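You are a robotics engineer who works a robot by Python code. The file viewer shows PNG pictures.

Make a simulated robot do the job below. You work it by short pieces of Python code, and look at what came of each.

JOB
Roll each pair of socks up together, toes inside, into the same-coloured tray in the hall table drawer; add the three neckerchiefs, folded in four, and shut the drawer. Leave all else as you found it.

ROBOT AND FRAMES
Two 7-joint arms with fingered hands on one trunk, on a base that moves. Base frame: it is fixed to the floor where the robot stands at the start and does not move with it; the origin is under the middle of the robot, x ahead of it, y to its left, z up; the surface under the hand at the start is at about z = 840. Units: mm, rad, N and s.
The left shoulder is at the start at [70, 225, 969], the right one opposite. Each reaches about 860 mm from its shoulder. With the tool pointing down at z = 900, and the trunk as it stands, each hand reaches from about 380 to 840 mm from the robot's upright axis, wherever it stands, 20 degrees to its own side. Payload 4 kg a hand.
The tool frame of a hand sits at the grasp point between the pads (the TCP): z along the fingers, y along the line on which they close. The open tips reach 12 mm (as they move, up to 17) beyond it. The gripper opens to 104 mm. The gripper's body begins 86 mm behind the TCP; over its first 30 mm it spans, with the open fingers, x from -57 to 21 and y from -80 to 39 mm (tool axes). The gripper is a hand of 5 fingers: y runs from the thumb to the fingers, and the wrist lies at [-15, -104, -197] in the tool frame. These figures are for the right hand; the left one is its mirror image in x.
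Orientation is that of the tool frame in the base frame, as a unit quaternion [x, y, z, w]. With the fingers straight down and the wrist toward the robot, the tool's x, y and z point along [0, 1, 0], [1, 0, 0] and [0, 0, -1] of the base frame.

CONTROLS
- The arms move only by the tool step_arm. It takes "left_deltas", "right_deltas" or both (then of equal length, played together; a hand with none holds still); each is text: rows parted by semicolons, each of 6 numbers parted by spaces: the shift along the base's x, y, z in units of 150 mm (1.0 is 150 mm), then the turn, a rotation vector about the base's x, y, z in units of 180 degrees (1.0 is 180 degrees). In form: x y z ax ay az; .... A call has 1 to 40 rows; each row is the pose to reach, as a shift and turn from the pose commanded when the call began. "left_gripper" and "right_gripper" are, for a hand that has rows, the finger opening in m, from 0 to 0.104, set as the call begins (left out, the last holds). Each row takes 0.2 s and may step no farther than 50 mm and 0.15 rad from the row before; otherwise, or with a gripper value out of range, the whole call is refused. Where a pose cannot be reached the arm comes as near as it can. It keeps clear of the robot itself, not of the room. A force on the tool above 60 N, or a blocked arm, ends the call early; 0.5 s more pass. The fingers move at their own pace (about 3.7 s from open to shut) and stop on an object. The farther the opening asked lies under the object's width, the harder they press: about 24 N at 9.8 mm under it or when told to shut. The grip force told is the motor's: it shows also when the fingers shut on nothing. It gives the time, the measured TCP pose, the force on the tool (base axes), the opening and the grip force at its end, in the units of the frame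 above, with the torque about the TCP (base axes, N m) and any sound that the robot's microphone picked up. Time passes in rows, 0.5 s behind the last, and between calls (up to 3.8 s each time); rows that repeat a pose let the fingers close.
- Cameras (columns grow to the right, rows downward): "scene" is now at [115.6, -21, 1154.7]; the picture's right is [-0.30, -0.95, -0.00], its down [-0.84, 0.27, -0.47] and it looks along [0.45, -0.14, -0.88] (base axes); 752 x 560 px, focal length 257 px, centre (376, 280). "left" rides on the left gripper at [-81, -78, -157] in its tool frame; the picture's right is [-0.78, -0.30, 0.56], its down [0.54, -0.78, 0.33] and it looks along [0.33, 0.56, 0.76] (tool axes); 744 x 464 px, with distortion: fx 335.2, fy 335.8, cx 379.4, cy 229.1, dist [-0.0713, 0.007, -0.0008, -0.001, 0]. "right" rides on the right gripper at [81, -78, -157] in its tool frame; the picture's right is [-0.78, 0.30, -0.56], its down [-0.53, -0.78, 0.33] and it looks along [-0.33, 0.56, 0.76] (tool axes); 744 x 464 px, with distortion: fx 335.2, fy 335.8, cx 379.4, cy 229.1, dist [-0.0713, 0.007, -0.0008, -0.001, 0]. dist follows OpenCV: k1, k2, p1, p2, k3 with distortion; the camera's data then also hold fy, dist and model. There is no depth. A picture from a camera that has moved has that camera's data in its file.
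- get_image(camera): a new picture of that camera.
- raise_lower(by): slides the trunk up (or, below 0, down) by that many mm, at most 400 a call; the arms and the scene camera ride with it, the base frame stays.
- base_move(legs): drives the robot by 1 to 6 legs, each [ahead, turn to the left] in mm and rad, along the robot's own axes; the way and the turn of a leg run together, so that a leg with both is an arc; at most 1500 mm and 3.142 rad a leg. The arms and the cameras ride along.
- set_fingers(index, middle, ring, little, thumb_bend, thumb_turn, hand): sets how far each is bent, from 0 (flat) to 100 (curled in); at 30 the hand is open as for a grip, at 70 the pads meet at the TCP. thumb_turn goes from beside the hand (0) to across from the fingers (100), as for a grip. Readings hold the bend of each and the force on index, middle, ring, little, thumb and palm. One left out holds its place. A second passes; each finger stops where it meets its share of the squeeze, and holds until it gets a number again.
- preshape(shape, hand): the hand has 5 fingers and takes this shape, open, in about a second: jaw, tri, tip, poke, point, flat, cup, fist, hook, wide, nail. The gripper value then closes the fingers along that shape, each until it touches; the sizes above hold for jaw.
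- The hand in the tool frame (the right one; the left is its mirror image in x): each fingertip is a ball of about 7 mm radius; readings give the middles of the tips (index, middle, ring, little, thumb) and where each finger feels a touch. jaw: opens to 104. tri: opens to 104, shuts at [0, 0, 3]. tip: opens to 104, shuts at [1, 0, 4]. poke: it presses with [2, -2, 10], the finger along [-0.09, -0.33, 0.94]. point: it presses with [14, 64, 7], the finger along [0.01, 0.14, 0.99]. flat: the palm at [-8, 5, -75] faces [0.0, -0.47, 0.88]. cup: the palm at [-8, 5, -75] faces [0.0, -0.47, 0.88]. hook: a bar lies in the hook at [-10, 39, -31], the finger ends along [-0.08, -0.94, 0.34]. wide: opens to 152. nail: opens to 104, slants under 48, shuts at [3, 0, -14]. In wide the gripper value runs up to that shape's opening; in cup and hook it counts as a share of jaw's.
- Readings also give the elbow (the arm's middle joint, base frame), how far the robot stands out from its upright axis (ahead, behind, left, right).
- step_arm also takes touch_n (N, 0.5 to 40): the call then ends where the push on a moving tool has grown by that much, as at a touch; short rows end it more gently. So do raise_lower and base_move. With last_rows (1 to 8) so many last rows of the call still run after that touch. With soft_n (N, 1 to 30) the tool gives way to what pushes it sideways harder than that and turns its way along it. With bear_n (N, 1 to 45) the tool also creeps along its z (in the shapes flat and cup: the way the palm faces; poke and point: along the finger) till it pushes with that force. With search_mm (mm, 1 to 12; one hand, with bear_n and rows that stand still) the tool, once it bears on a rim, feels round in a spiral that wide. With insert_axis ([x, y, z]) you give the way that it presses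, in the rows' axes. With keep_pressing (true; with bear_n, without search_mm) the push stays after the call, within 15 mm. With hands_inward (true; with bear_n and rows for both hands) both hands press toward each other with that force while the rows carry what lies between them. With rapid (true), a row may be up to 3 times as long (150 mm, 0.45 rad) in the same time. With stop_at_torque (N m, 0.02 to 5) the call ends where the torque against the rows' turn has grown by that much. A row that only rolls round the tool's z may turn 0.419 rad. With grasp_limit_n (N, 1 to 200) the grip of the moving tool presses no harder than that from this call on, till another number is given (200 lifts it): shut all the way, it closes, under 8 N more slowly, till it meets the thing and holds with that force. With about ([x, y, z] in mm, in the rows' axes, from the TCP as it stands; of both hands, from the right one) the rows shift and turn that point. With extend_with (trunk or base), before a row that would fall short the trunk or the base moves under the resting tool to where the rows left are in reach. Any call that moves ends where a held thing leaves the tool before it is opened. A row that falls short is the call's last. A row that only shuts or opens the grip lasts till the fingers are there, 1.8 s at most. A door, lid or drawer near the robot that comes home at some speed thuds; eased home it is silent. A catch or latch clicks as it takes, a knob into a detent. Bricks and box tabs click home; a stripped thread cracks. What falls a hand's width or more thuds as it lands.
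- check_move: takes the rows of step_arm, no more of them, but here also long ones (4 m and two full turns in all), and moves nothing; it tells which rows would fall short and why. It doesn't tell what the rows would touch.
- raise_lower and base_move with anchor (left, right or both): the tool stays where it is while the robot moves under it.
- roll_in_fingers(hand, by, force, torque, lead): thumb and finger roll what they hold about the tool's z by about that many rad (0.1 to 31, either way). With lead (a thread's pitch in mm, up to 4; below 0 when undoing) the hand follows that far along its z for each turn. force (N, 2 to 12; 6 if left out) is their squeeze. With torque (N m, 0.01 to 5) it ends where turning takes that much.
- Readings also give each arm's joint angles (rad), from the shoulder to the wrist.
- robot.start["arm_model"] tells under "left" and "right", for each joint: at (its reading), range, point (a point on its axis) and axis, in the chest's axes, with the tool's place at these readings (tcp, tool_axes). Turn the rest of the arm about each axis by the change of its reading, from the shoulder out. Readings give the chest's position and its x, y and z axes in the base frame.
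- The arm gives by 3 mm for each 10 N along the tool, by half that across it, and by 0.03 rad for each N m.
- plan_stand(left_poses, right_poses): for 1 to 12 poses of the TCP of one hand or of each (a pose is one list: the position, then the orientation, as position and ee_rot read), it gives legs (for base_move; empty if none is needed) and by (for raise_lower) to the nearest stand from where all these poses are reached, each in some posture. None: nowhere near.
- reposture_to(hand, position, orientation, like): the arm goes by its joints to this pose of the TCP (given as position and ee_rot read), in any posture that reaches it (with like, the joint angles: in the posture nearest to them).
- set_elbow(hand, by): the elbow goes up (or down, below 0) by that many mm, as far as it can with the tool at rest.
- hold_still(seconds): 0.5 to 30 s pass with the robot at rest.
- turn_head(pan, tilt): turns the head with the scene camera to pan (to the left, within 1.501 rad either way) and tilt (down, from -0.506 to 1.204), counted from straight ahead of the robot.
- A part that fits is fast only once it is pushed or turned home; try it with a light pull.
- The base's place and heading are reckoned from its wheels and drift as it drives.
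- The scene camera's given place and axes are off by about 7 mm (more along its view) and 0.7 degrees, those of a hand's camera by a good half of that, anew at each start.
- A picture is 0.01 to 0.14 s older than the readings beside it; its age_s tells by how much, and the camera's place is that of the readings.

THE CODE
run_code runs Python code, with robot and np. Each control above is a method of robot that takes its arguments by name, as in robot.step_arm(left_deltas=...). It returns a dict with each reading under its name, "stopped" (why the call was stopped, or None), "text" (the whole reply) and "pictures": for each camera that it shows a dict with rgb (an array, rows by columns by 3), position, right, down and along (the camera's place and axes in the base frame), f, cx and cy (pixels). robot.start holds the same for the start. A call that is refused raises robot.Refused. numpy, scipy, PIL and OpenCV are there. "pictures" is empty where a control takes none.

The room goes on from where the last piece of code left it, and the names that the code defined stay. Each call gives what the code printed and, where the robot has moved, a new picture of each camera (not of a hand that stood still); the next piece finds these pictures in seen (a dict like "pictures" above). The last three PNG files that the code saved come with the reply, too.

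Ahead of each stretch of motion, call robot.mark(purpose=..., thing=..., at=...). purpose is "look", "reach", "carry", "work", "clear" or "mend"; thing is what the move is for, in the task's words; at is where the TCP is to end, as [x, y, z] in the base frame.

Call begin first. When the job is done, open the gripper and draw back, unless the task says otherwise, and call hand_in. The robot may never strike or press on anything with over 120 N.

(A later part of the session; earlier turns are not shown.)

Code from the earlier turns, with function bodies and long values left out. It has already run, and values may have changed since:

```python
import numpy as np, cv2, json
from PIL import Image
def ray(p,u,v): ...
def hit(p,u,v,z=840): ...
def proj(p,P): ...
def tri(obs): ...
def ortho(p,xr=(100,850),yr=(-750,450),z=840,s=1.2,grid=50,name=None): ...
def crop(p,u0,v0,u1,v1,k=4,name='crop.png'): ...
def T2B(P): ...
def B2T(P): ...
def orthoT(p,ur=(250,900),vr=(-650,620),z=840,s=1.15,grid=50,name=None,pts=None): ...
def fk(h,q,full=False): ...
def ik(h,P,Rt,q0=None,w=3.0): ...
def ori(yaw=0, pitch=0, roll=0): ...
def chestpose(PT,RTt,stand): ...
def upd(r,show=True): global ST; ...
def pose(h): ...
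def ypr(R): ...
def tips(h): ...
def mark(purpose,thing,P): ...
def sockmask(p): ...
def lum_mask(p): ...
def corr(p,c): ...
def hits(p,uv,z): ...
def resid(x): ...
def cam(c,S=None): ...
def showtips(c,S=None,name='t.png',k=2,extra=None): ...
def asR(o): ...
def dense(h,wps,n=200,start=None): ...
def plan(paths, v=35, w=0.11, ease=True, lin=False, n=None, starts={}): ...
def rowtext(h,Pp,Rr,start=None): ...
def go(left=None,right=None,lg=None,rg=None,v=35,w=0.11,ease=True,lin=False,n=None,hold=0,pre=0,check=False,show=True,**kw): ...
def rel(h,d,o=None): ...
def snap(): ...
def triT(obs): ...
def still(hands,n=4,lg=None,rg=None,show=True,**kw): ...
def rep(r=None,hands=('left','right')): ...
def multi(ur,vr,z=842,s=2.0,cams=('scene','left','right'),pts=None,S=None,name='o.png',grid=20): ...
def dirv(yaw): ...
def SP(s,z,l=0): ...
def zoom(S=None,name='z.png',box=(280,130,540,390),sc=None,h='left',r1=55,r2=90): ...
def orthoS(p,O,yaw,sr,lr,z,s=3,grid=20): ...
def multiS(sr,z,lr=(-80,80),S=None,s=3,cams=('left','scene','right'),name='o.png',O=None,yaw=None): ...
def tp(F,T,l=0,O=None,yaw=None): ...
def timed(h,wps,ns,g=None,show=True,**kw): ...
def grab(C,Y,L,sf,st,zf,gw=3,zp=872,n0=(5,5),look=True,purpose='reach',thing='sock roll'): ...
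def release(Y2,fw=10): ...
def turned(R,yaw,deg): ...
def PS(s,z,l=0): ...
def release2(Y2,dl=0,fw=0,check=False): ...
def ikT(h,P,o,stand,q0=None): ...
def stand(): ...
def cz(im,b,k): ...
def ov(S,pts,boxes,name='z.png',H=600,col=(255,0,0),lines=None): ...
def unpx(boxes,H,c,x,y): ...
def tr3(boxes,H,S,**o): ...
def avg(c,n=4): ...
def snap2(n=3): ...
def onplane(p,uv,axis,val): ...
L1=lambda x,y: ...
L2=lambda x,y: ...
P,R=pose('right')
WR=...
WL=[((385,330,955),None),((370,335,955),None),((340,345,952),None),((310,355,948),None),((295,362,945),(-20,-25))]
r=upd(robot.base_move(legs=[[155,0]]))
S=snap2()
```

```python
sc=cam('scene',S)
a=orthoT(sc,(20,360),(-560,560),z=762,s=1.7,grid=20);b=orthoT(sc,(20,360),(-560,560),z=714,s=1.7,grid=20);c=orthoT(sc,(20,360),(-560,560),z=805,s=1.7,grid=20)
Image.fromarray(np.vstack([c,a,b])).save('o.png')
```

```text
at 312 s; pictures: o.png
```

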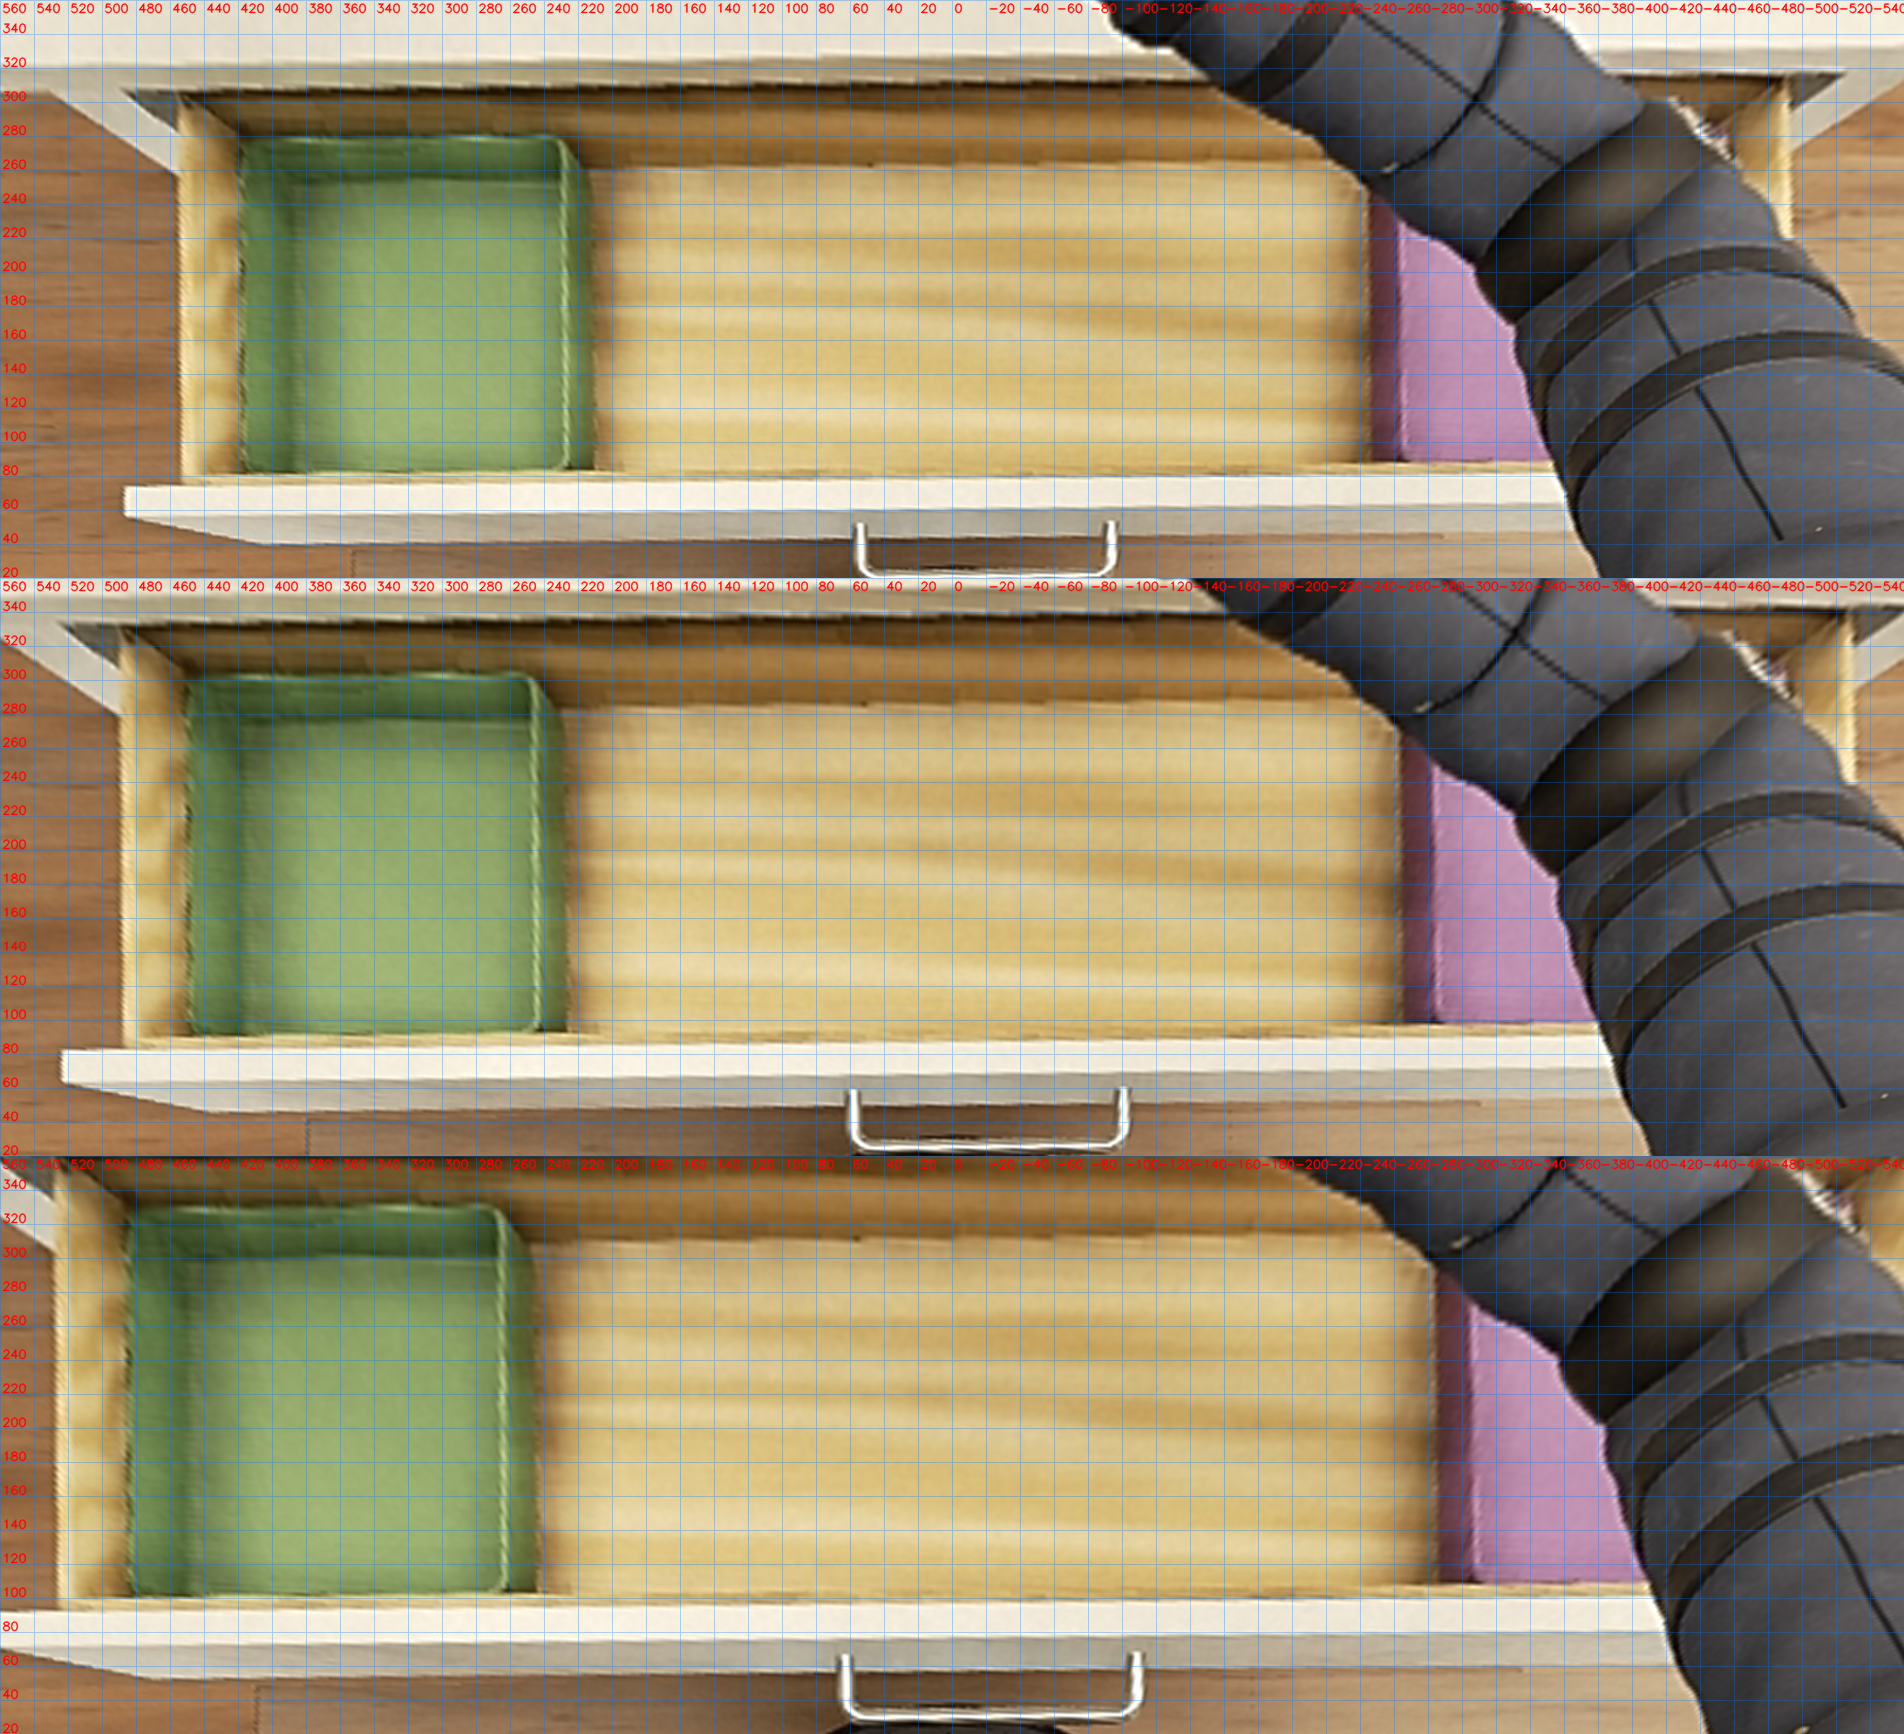

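```python
C=np.array([485,367,0.]);Y=-19
g=grab(C,Y,-4,34,-60,886,thing='green pair of socks',look=False)
print(g,tips('left').round(0))
S=snap();ov(S,[],{'left':(270,170,530,430),'scene':(165,210,285,310),'right':(0,0,230,170)},H=520)
```

```text
t 314.9 stopped: None {}
  left P [469.1 367.8 873.4] ypr [-18.9 -20.    0.1] F [-1.   0.  -0.6] w 84.2 gf 0.1 ff [0.1, 0.0, 0.1, 0.0, 0.0, 0.1] q [ 1.62  1.13 -2.1   1.53  1.16 -0.11  0.48]
  rows 10 wall 8s
84.9599919967984 [[513. 346. 887.]
 [519. 363. 887.]
 [522. 379. 891.]
 [523. 393. 906.]
 [425. 383. 854.]]
at 315 s; pictures: scene, left, z.png
```

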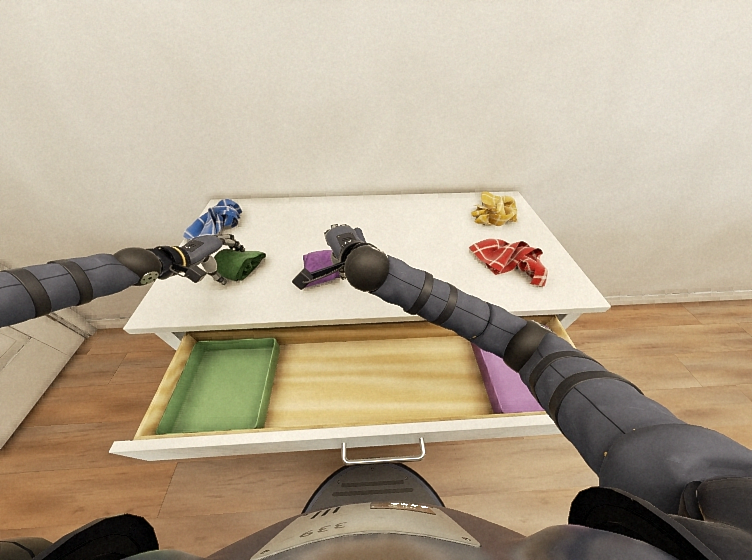

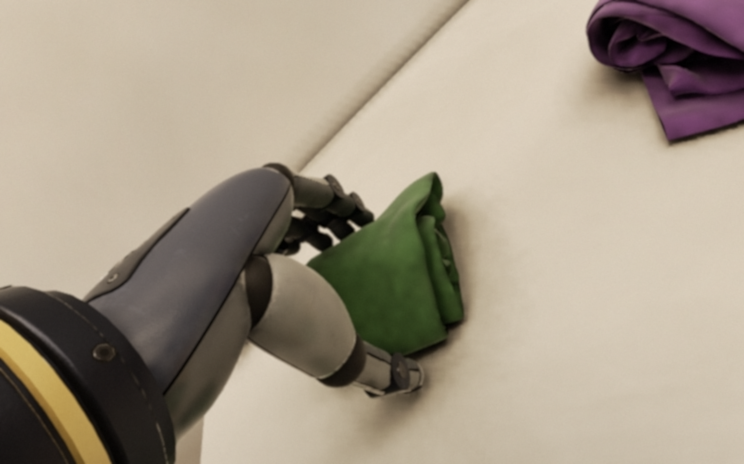

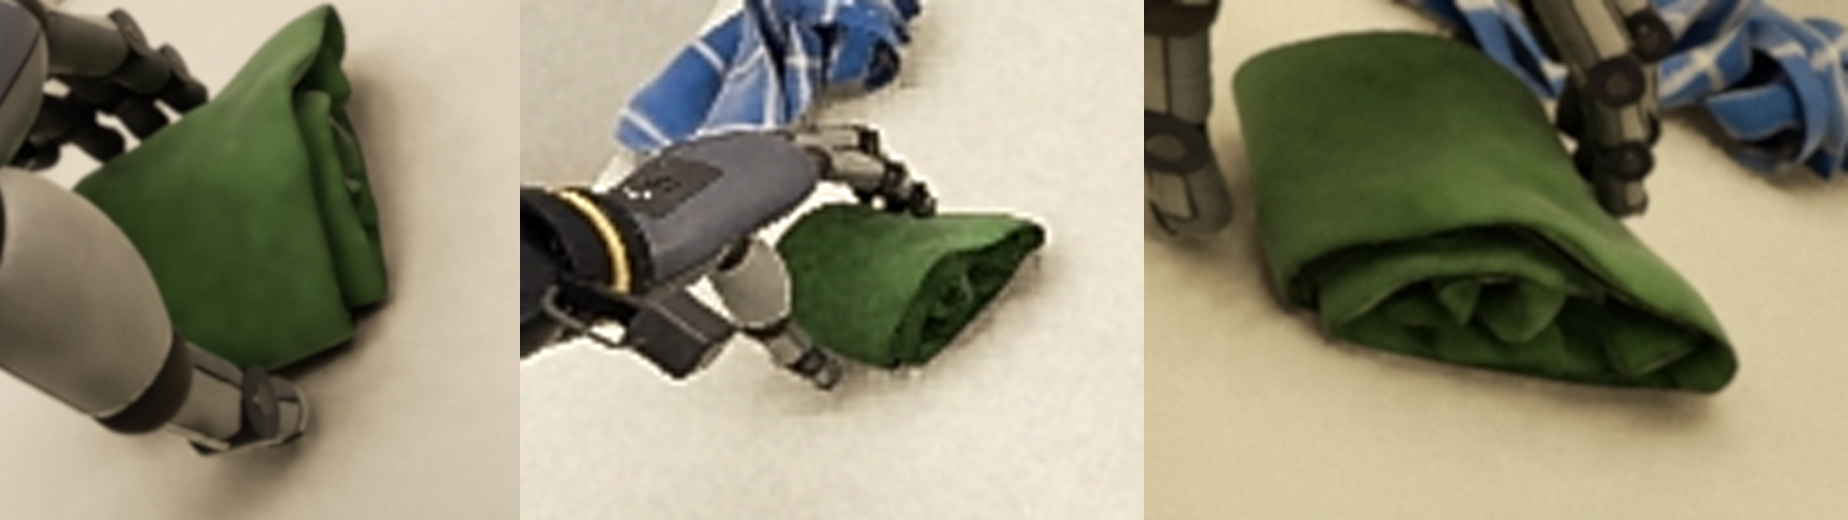

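```python
P,R=pose('left')
mark('reach','green pair of socks',(470,367.5,864))
r=go(left=[((470,367.5,864),(-19,-20))],n=15,ease=False,lin=True,lg=3)
mark('carry','green pair of socks',(205,345,752))
r=go(left=[((466,368,880),(-19,-19)),((450,368,915),(-17,-15))],v=14)
S=snap();ov(S,[],{'left':(270,170,530,430),'scene':(165,210,285,310),'right':(0,0,230,170)},H=520)
```

```text
t 321.2 stopped: None {}
  left P [469.5 367.4 866.4] ypr [-18.9 -20.2   0.1] F [-1.4  1.3  5.8] w 6.6 gf 9.0 ff [0.0, 0.0, 0.0, 0.1, 0.1, 0.0] q [ 1.58  1.12 -2.06  1.52  1.13 -0.1   0.5 ]
  rows 15 wall 109s
t 322.7 stopped: None {}
  left P [450.5 368.3 912.5] ypr [-17.2 -14.8  -0. ] F [-0.8  1.  -1.1] w 6.6 gf 8.7 ff [0.0, 0.0, 0.0, 0.0, 0.1, 0.1] q [ 1.8   1.18 -2.15  1.63  1.33 -0.31  0.37]
  rows 6 wall 35s
at 323 s; pictures: scene, left, z.png
```

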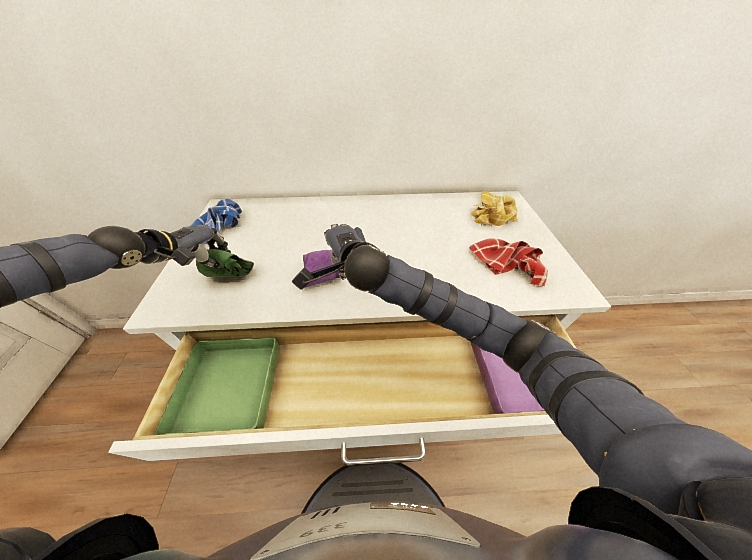

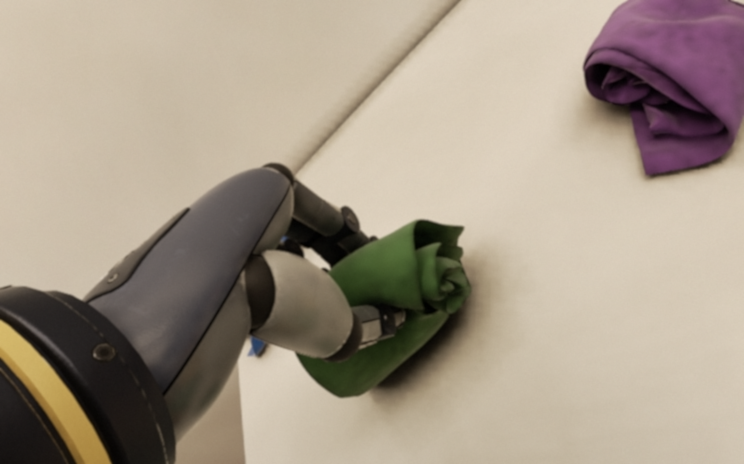

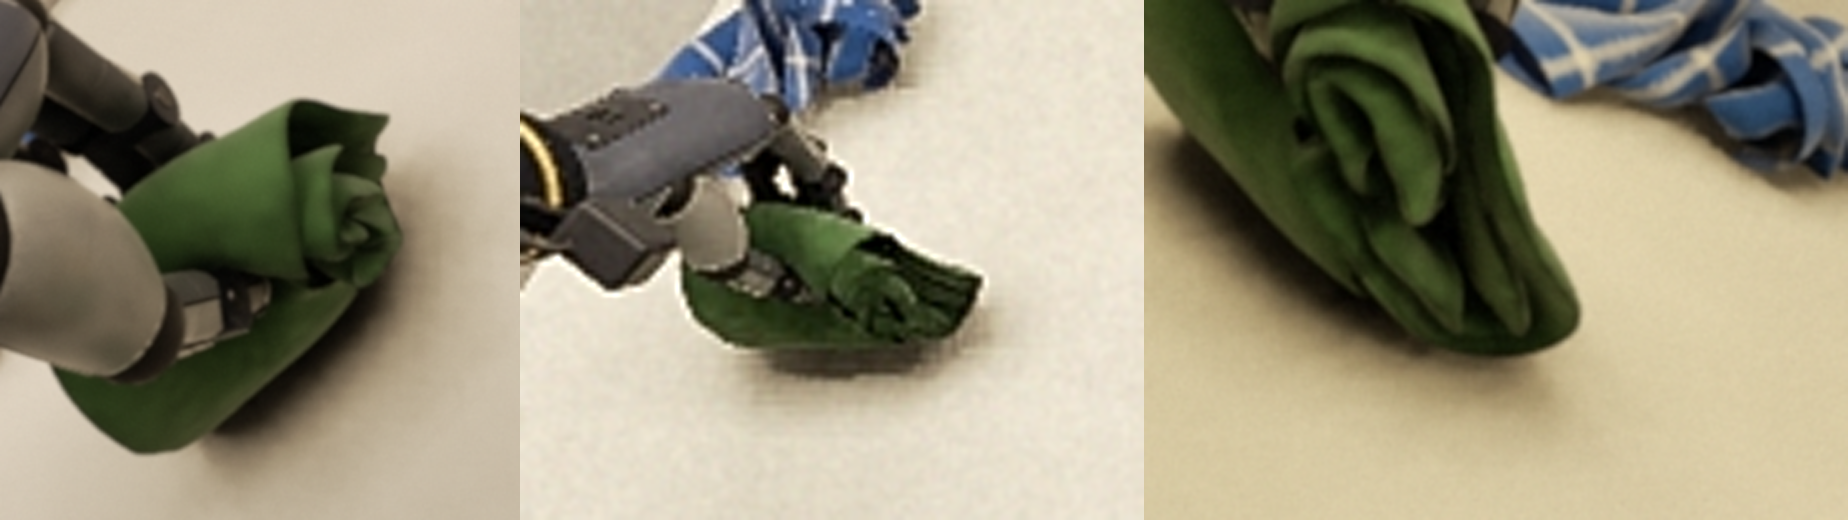

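```python
W=[((420,366,935),(-14,-15)),((290,352,932),(-5,-15)),((236,346,880),(0,-15)),((228,344,800),(0,-14))]
W2=[((215,344,770),(0,-13)),((200,344,750),(0,-12))]
go(left=W+W2,check=True)
r=go(left=W,v=28,lg=0)
S=snap();ov(S,[],{'left':(230,150,560,460),'scene':(150,300,310,450)},H=700)
```

```text
every row is in reach
left fingertips at the last pose, as now bent (base frame): [[290.0, 270.0, 747.0], [294.0, 288.0, 748.0], [294.0, 304.0, 750.0], [325.0, 311.0, 769.0], [267.0, 282.0, 743.0]]
t 326.6 stopped: None {}
  left P [227.3 343.5 800.2] ypr [ -0.2 -14.1  -0.1] F [0.2 0.9 0.5] w 2.7 gf 23.7 ff [0.0, 0.0, 0.1, 0.0, 0.0, 0.0] q [ 1.48  1.52 -2.34  2.3  -0.25 -0.78  1.78]
  rows 14 wall 62s
at 327 s; pictures: scene, left, z.png
```

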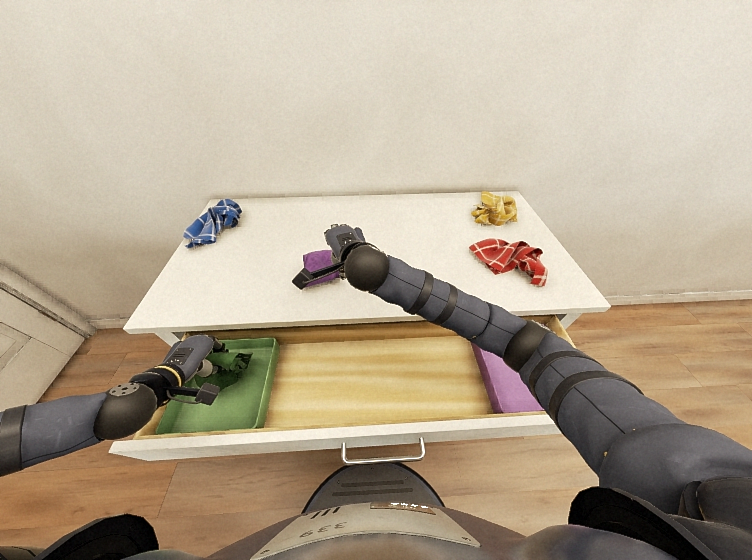

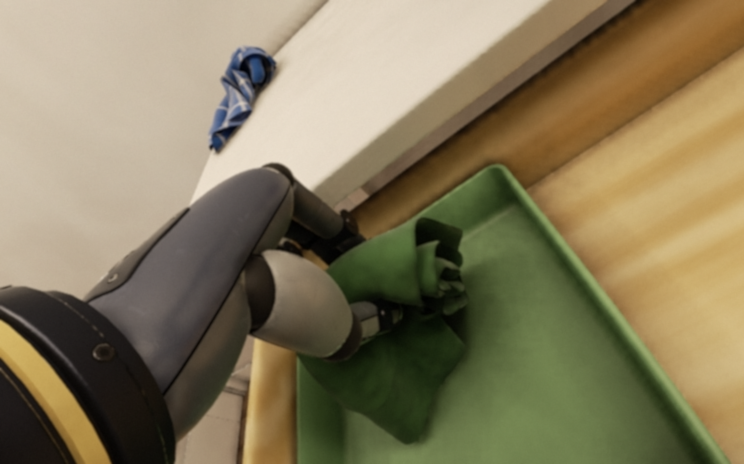

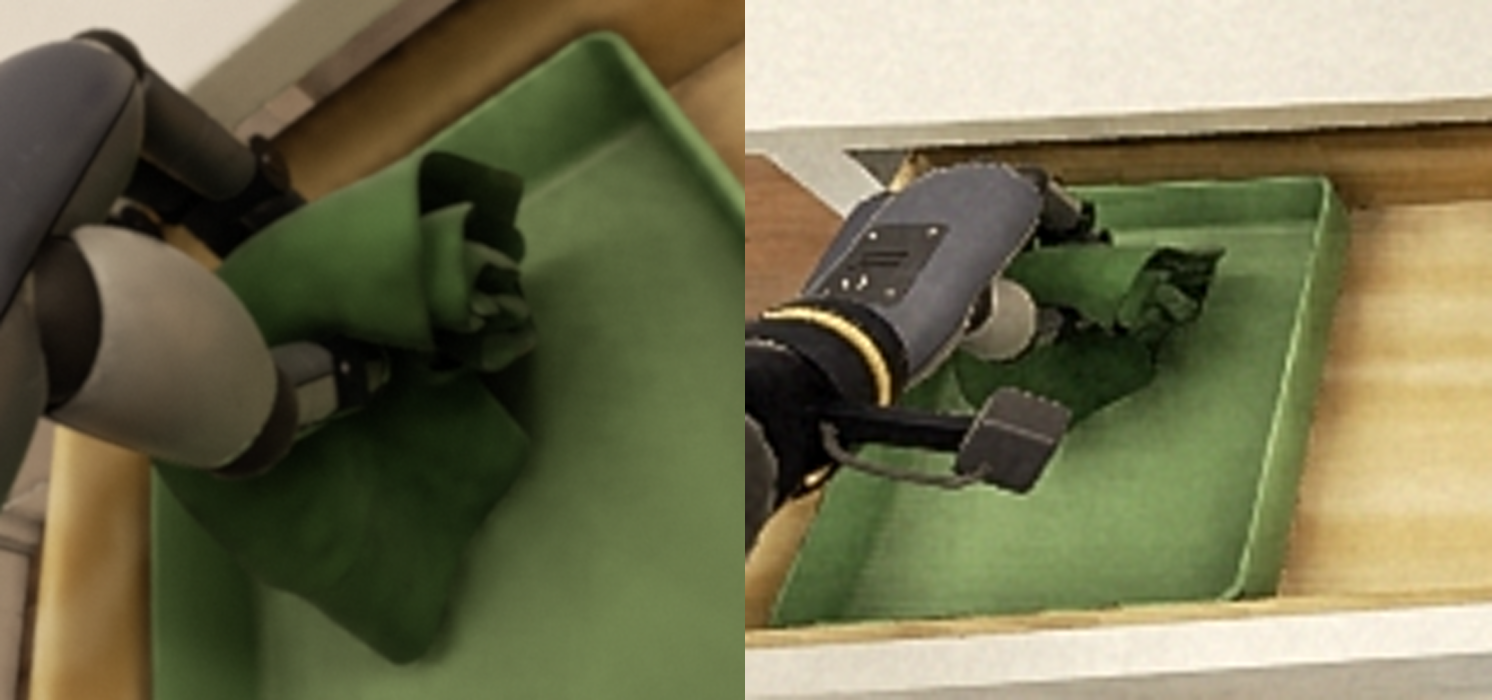

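```python
S=snap2()
lc=cam('left',S)
for uv in ((410,442),(465,347),(345,408),(310,372)):
    print(uv,[B2T(hit(lc,*uv,z)).round(0) for z in (716,730,745)])
def bright(im,top=140,g=0.7): return (np.clip(im/top,0,1)**g*255).astype(np.uint8)
a=cz(S['left']['rgb'],(270,200,500,460),3.6);b=cz(S['scene']['rgb'],(185,340,263,404),14.625)
Image.fromarray(bright(np.hstack([a[:936],b[:936]]))).save('z.png')
for uv in ((220,392),(238,380)): print(uv,[B2T(hit(cam('scene',S),*uv,z)).round(0) for z in (716,730,745)])
```

```text
(410, 442) [array([170., 390., 716.]), array([166., 381., 730.]), array([162., 372., 745.])]
(465, 347) [array([213., 332., 716.]), array([207., 327., 730.]), array([200., 322., 745.])]
(345, 408) [array([210., 443., 716.]), array([203., 431., 730.]), array([197., 419., 745.])]
(310, 372) [array([255., 482., 716.]), array([246., 468., 730.]), array([236., 452., 745.])]
(220, 392) [array([186., 368., 716.]), array([181., 360., 730.]), array([176., 352., 745.])]
(238, 380) [array([213., 333., 716.]), array([208., 326., 730.]), array([202., 318., 745.])]
at 331 s; pictures: z.png
```

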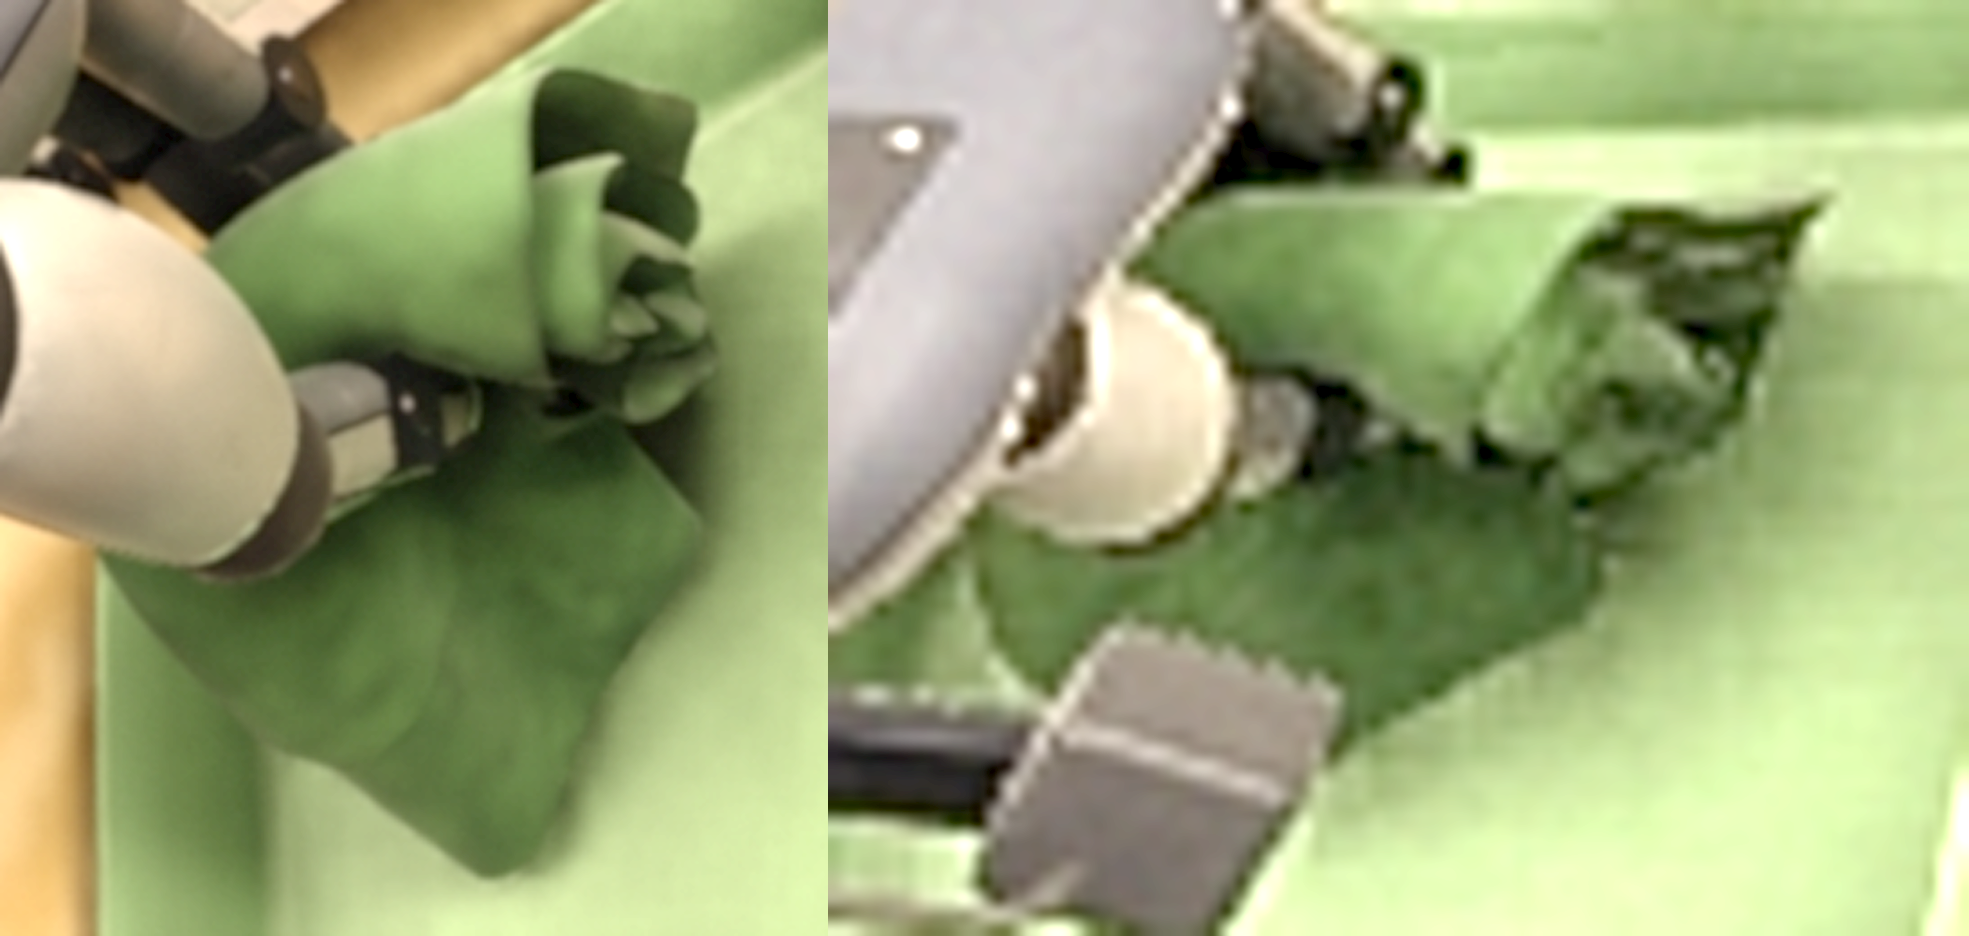

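```python
W=[((240,341,818),(0,-20)),((249,338,812),(0,-23)),((238,341,797),(0,-22)),((200,347,792),(0,-18)),((166,351,786),(0,-12))]
go(left=W,check=True)
mark('carry','green pair of socks',(192,346,750))
r=go(left=W,v=14)
S=snap2()
a=cz(S['left']['rgb'],(270,200,530,460),3.6);b=cz(S['scene']['rgb'],(165,350,255,422),13)
Image.fromarray(bright(np.hstack([a[:936],b[:936]]))[::1,:1980]).save('z.png')
```

```text
every row is in reach
left fingertips at the last pose, as now bent (base frame): [[260.0, 286.0, 783.0], [263.0, 305.0, 783.0], [261.0, 322.0, 786.0], [276.0, 333.0, 802.0], [239.0, 298.0, 780.0]]
t 334.4 stopped: None {}
  left P [166.7 350.9 785.9] ypr [  0.  -11.9   0.1] F [-0.9  0.5  0. ] w 0.0 gf 24.0 ff [0.0, 0.0, 0.0, 0.0, 0.1, 0.0] q [ 1.18  1.64 -2.18  2.37 -0.41 -0.78  1.83]
  rows 11 wall 55s
at 334 s; pictures: scene, left, z.png
```

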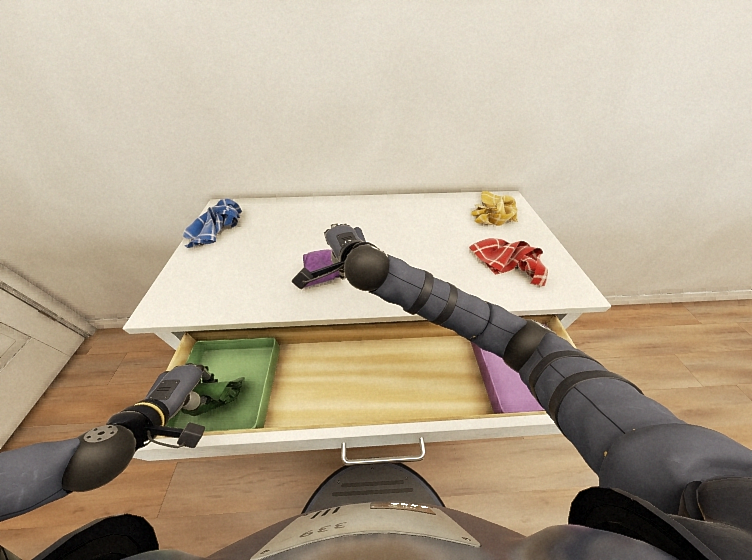

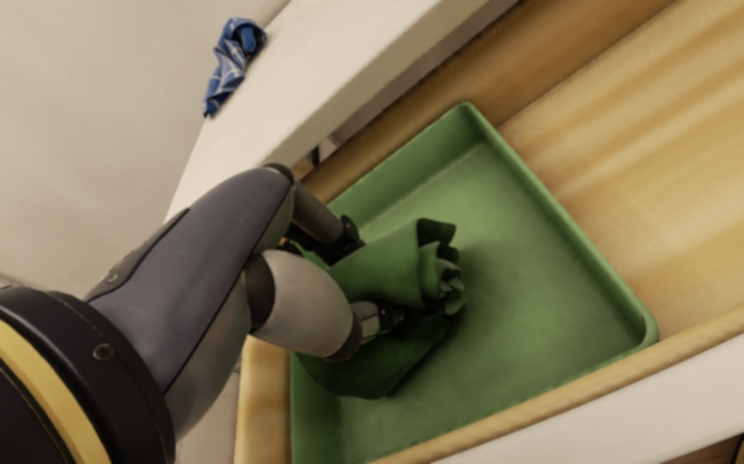

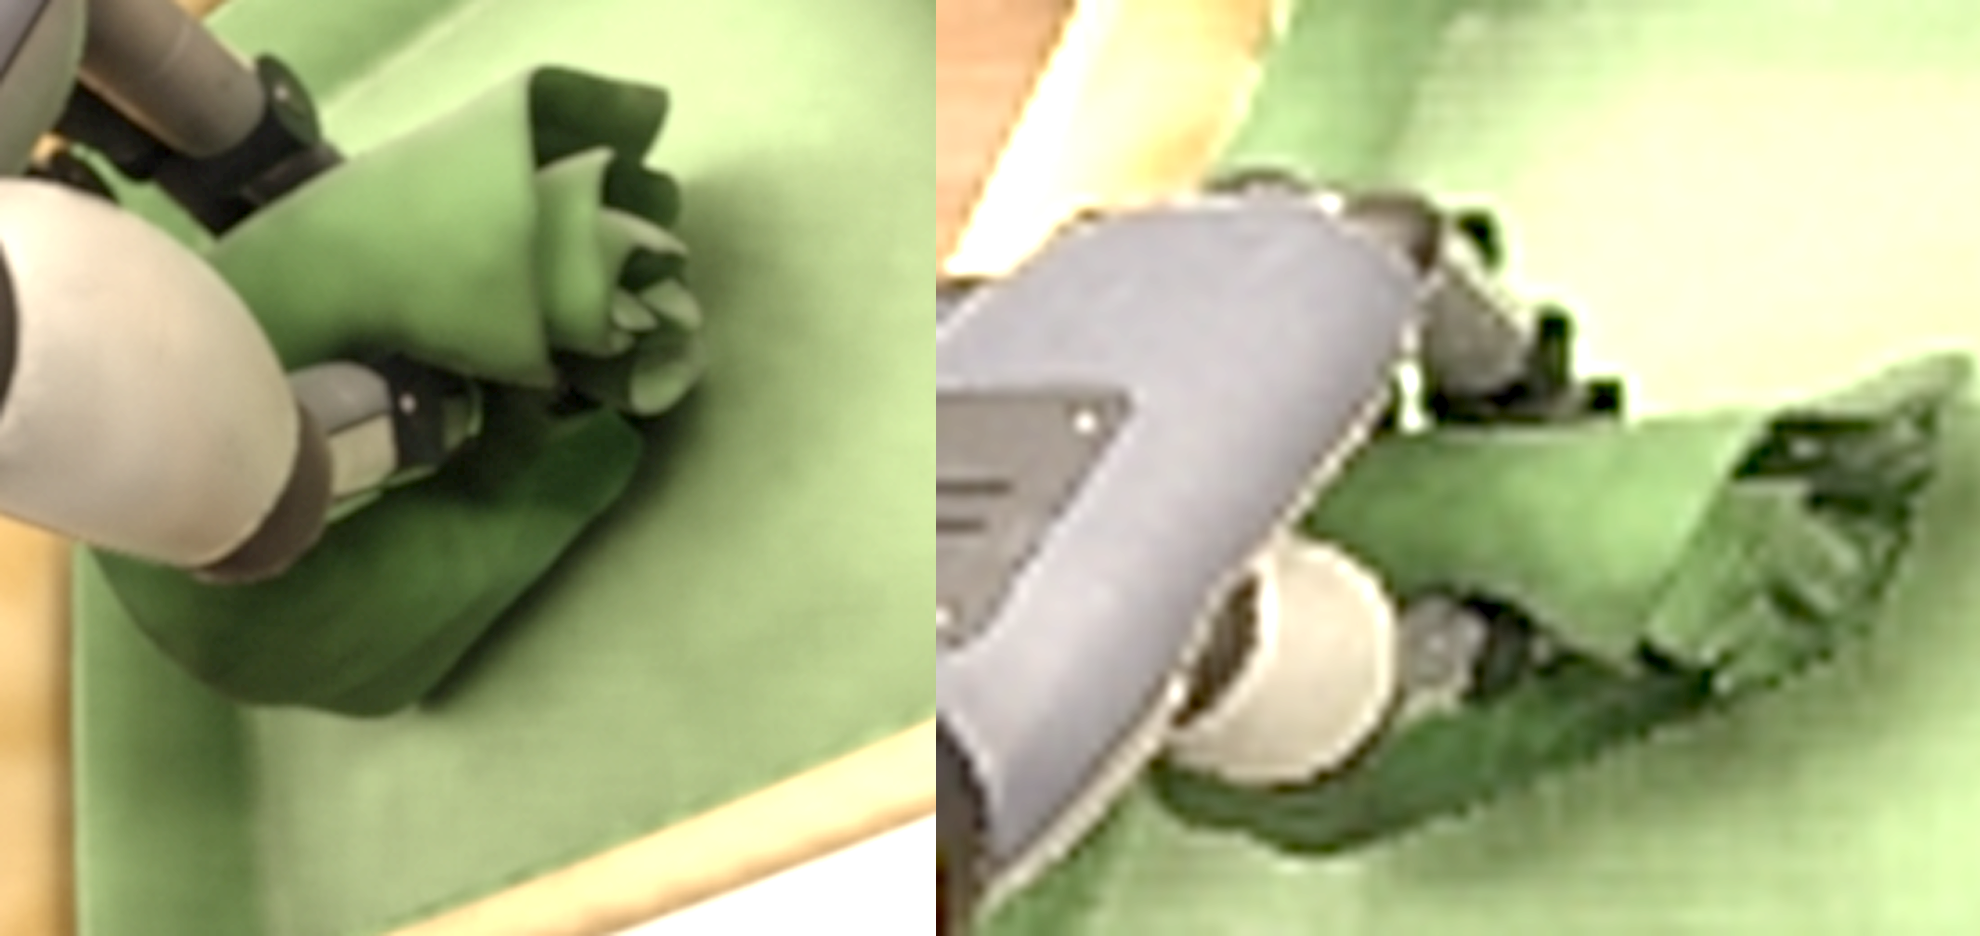

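```python
r=go(left=[((166,351,766),(0,-8)),((168,351,749),(0,-4))],v=10)
mark('clear','green pair of socks',(175,351,850))
r=timed('left',[((169,351,752),(0,-5)),((170,351,768),(0,-11)),((170,351,800),(0,-14)),((180,351,850),(0,-15))],[7,6,3,3],g=72)
S=snap2()
a=cz(S['left']['rgb'],(270,200,530,460),3.6);b=cz(S['scene']['rgb'],(175,350,265,422),13)
Image.fromarray(bright(np.hstack([a[:936],b[:936]]))[::1,:1980]).save('z.png')
```

```text
t 336.0 stopped: None {}
  left P [167.7 351.4 749.9] ypr [ 0.4 -4.  -0.2] F [-1.3 -0.3  2.6] w 0.0 gf 24.1 ff [0.1, 0.0, 0.0, 0.1, 0.1, 0.0] q [ 1.17  1.54 -2.16  2.27 -0.2  -0.75  1.74]
  rows 6 wall 37s
t 340.2 stopped: None {}
  left P [179.9 350.8 849.3] ypr [ -0.5 -14.8   0.1] F [-0.6  0.9 -0.7] w 69.4 gf 0.0 ff [0.0, 0.0, 0.1, 0.0, 0.0, 0.0] q [ 1.16  1.78 -1.97  2.49 -0.2  -0.72  1.64]
  rows 19 wall 63s
at 340 s; pictures: scene, left, z.png
```

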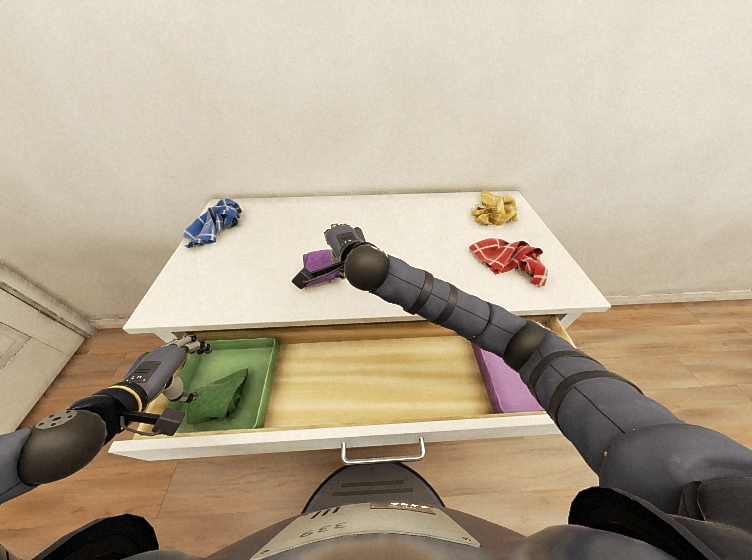

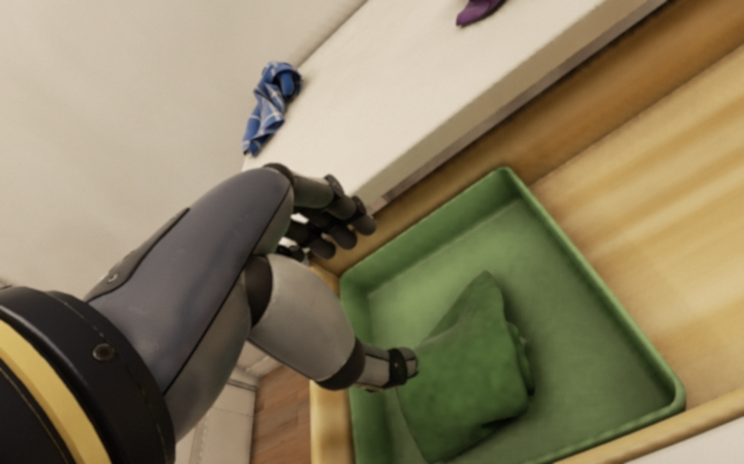

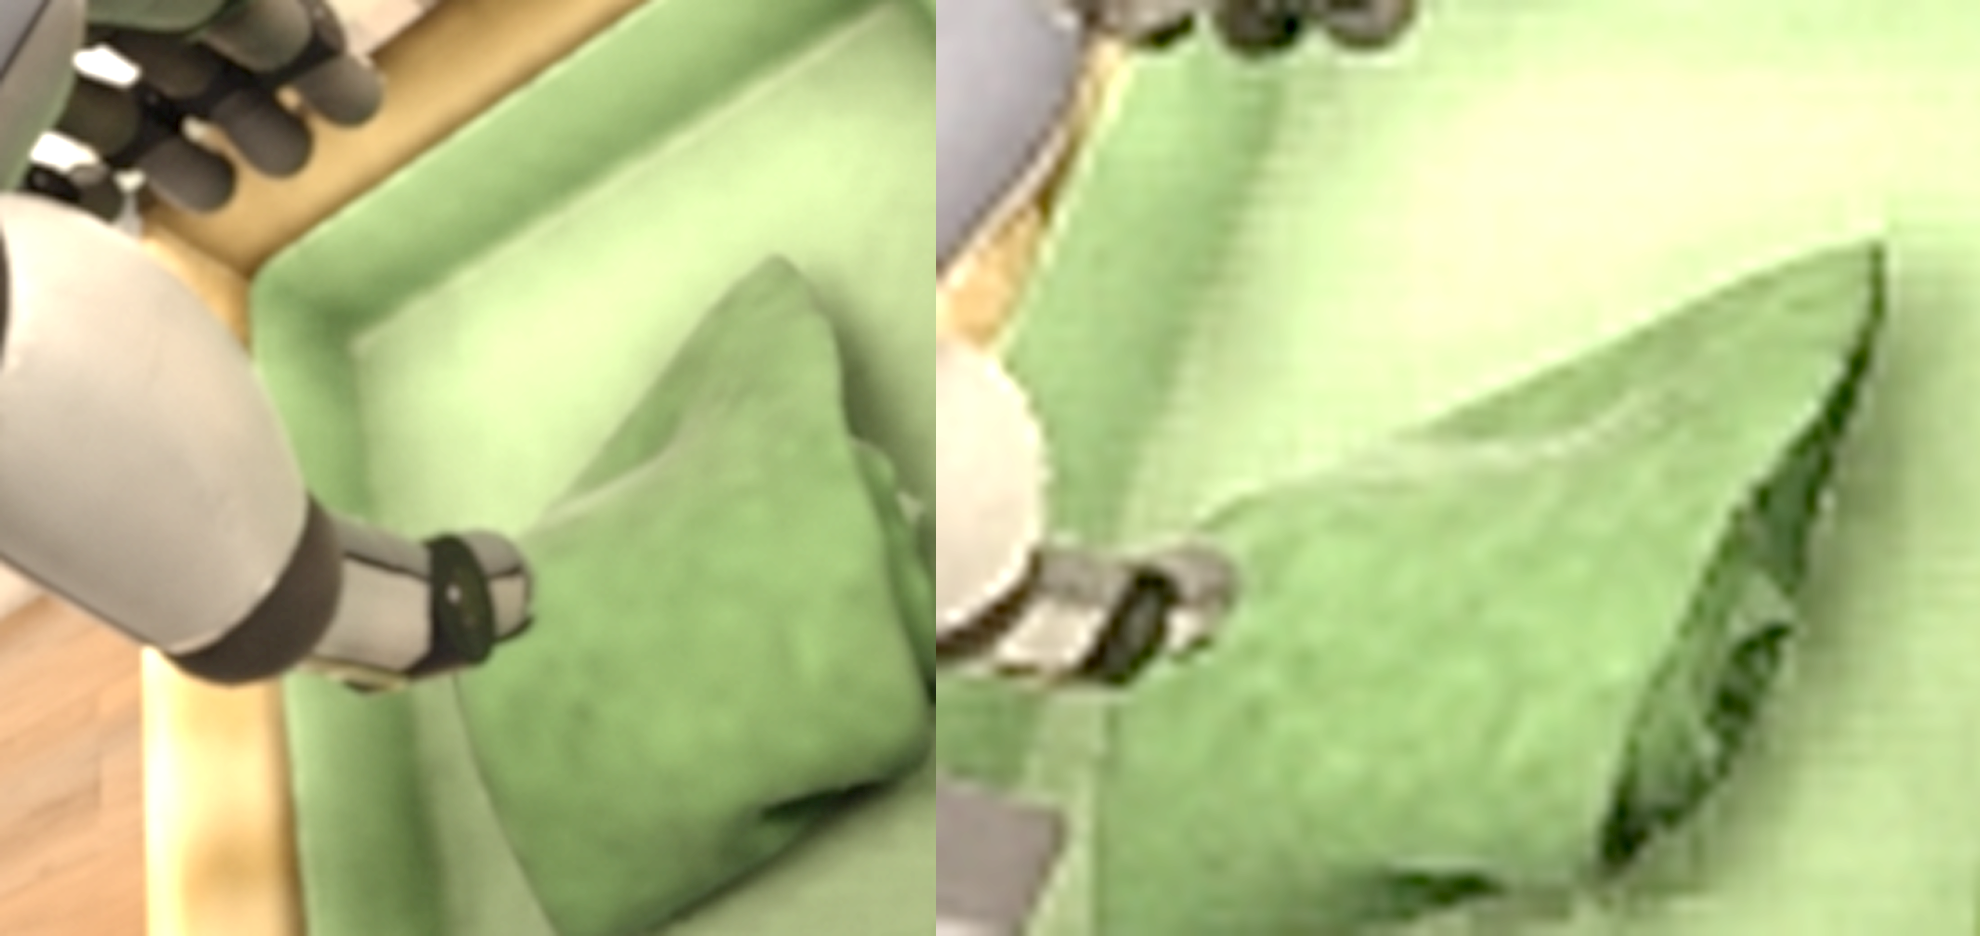

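```python
multi((70,310),(240,470),z=740,s=3,S=S,cams=('scene','left'))
multi((370,560),(50,230),z=868,s=3.5,S=S,cams=('right','scene'),name='o1.png')
Image.fromarray(bright(cz(S['left']['rgb'],(370,250,570,464),5))).save('z.png')
```

```text
at 340 s; pictures: o.png, o1.png, z.png
```

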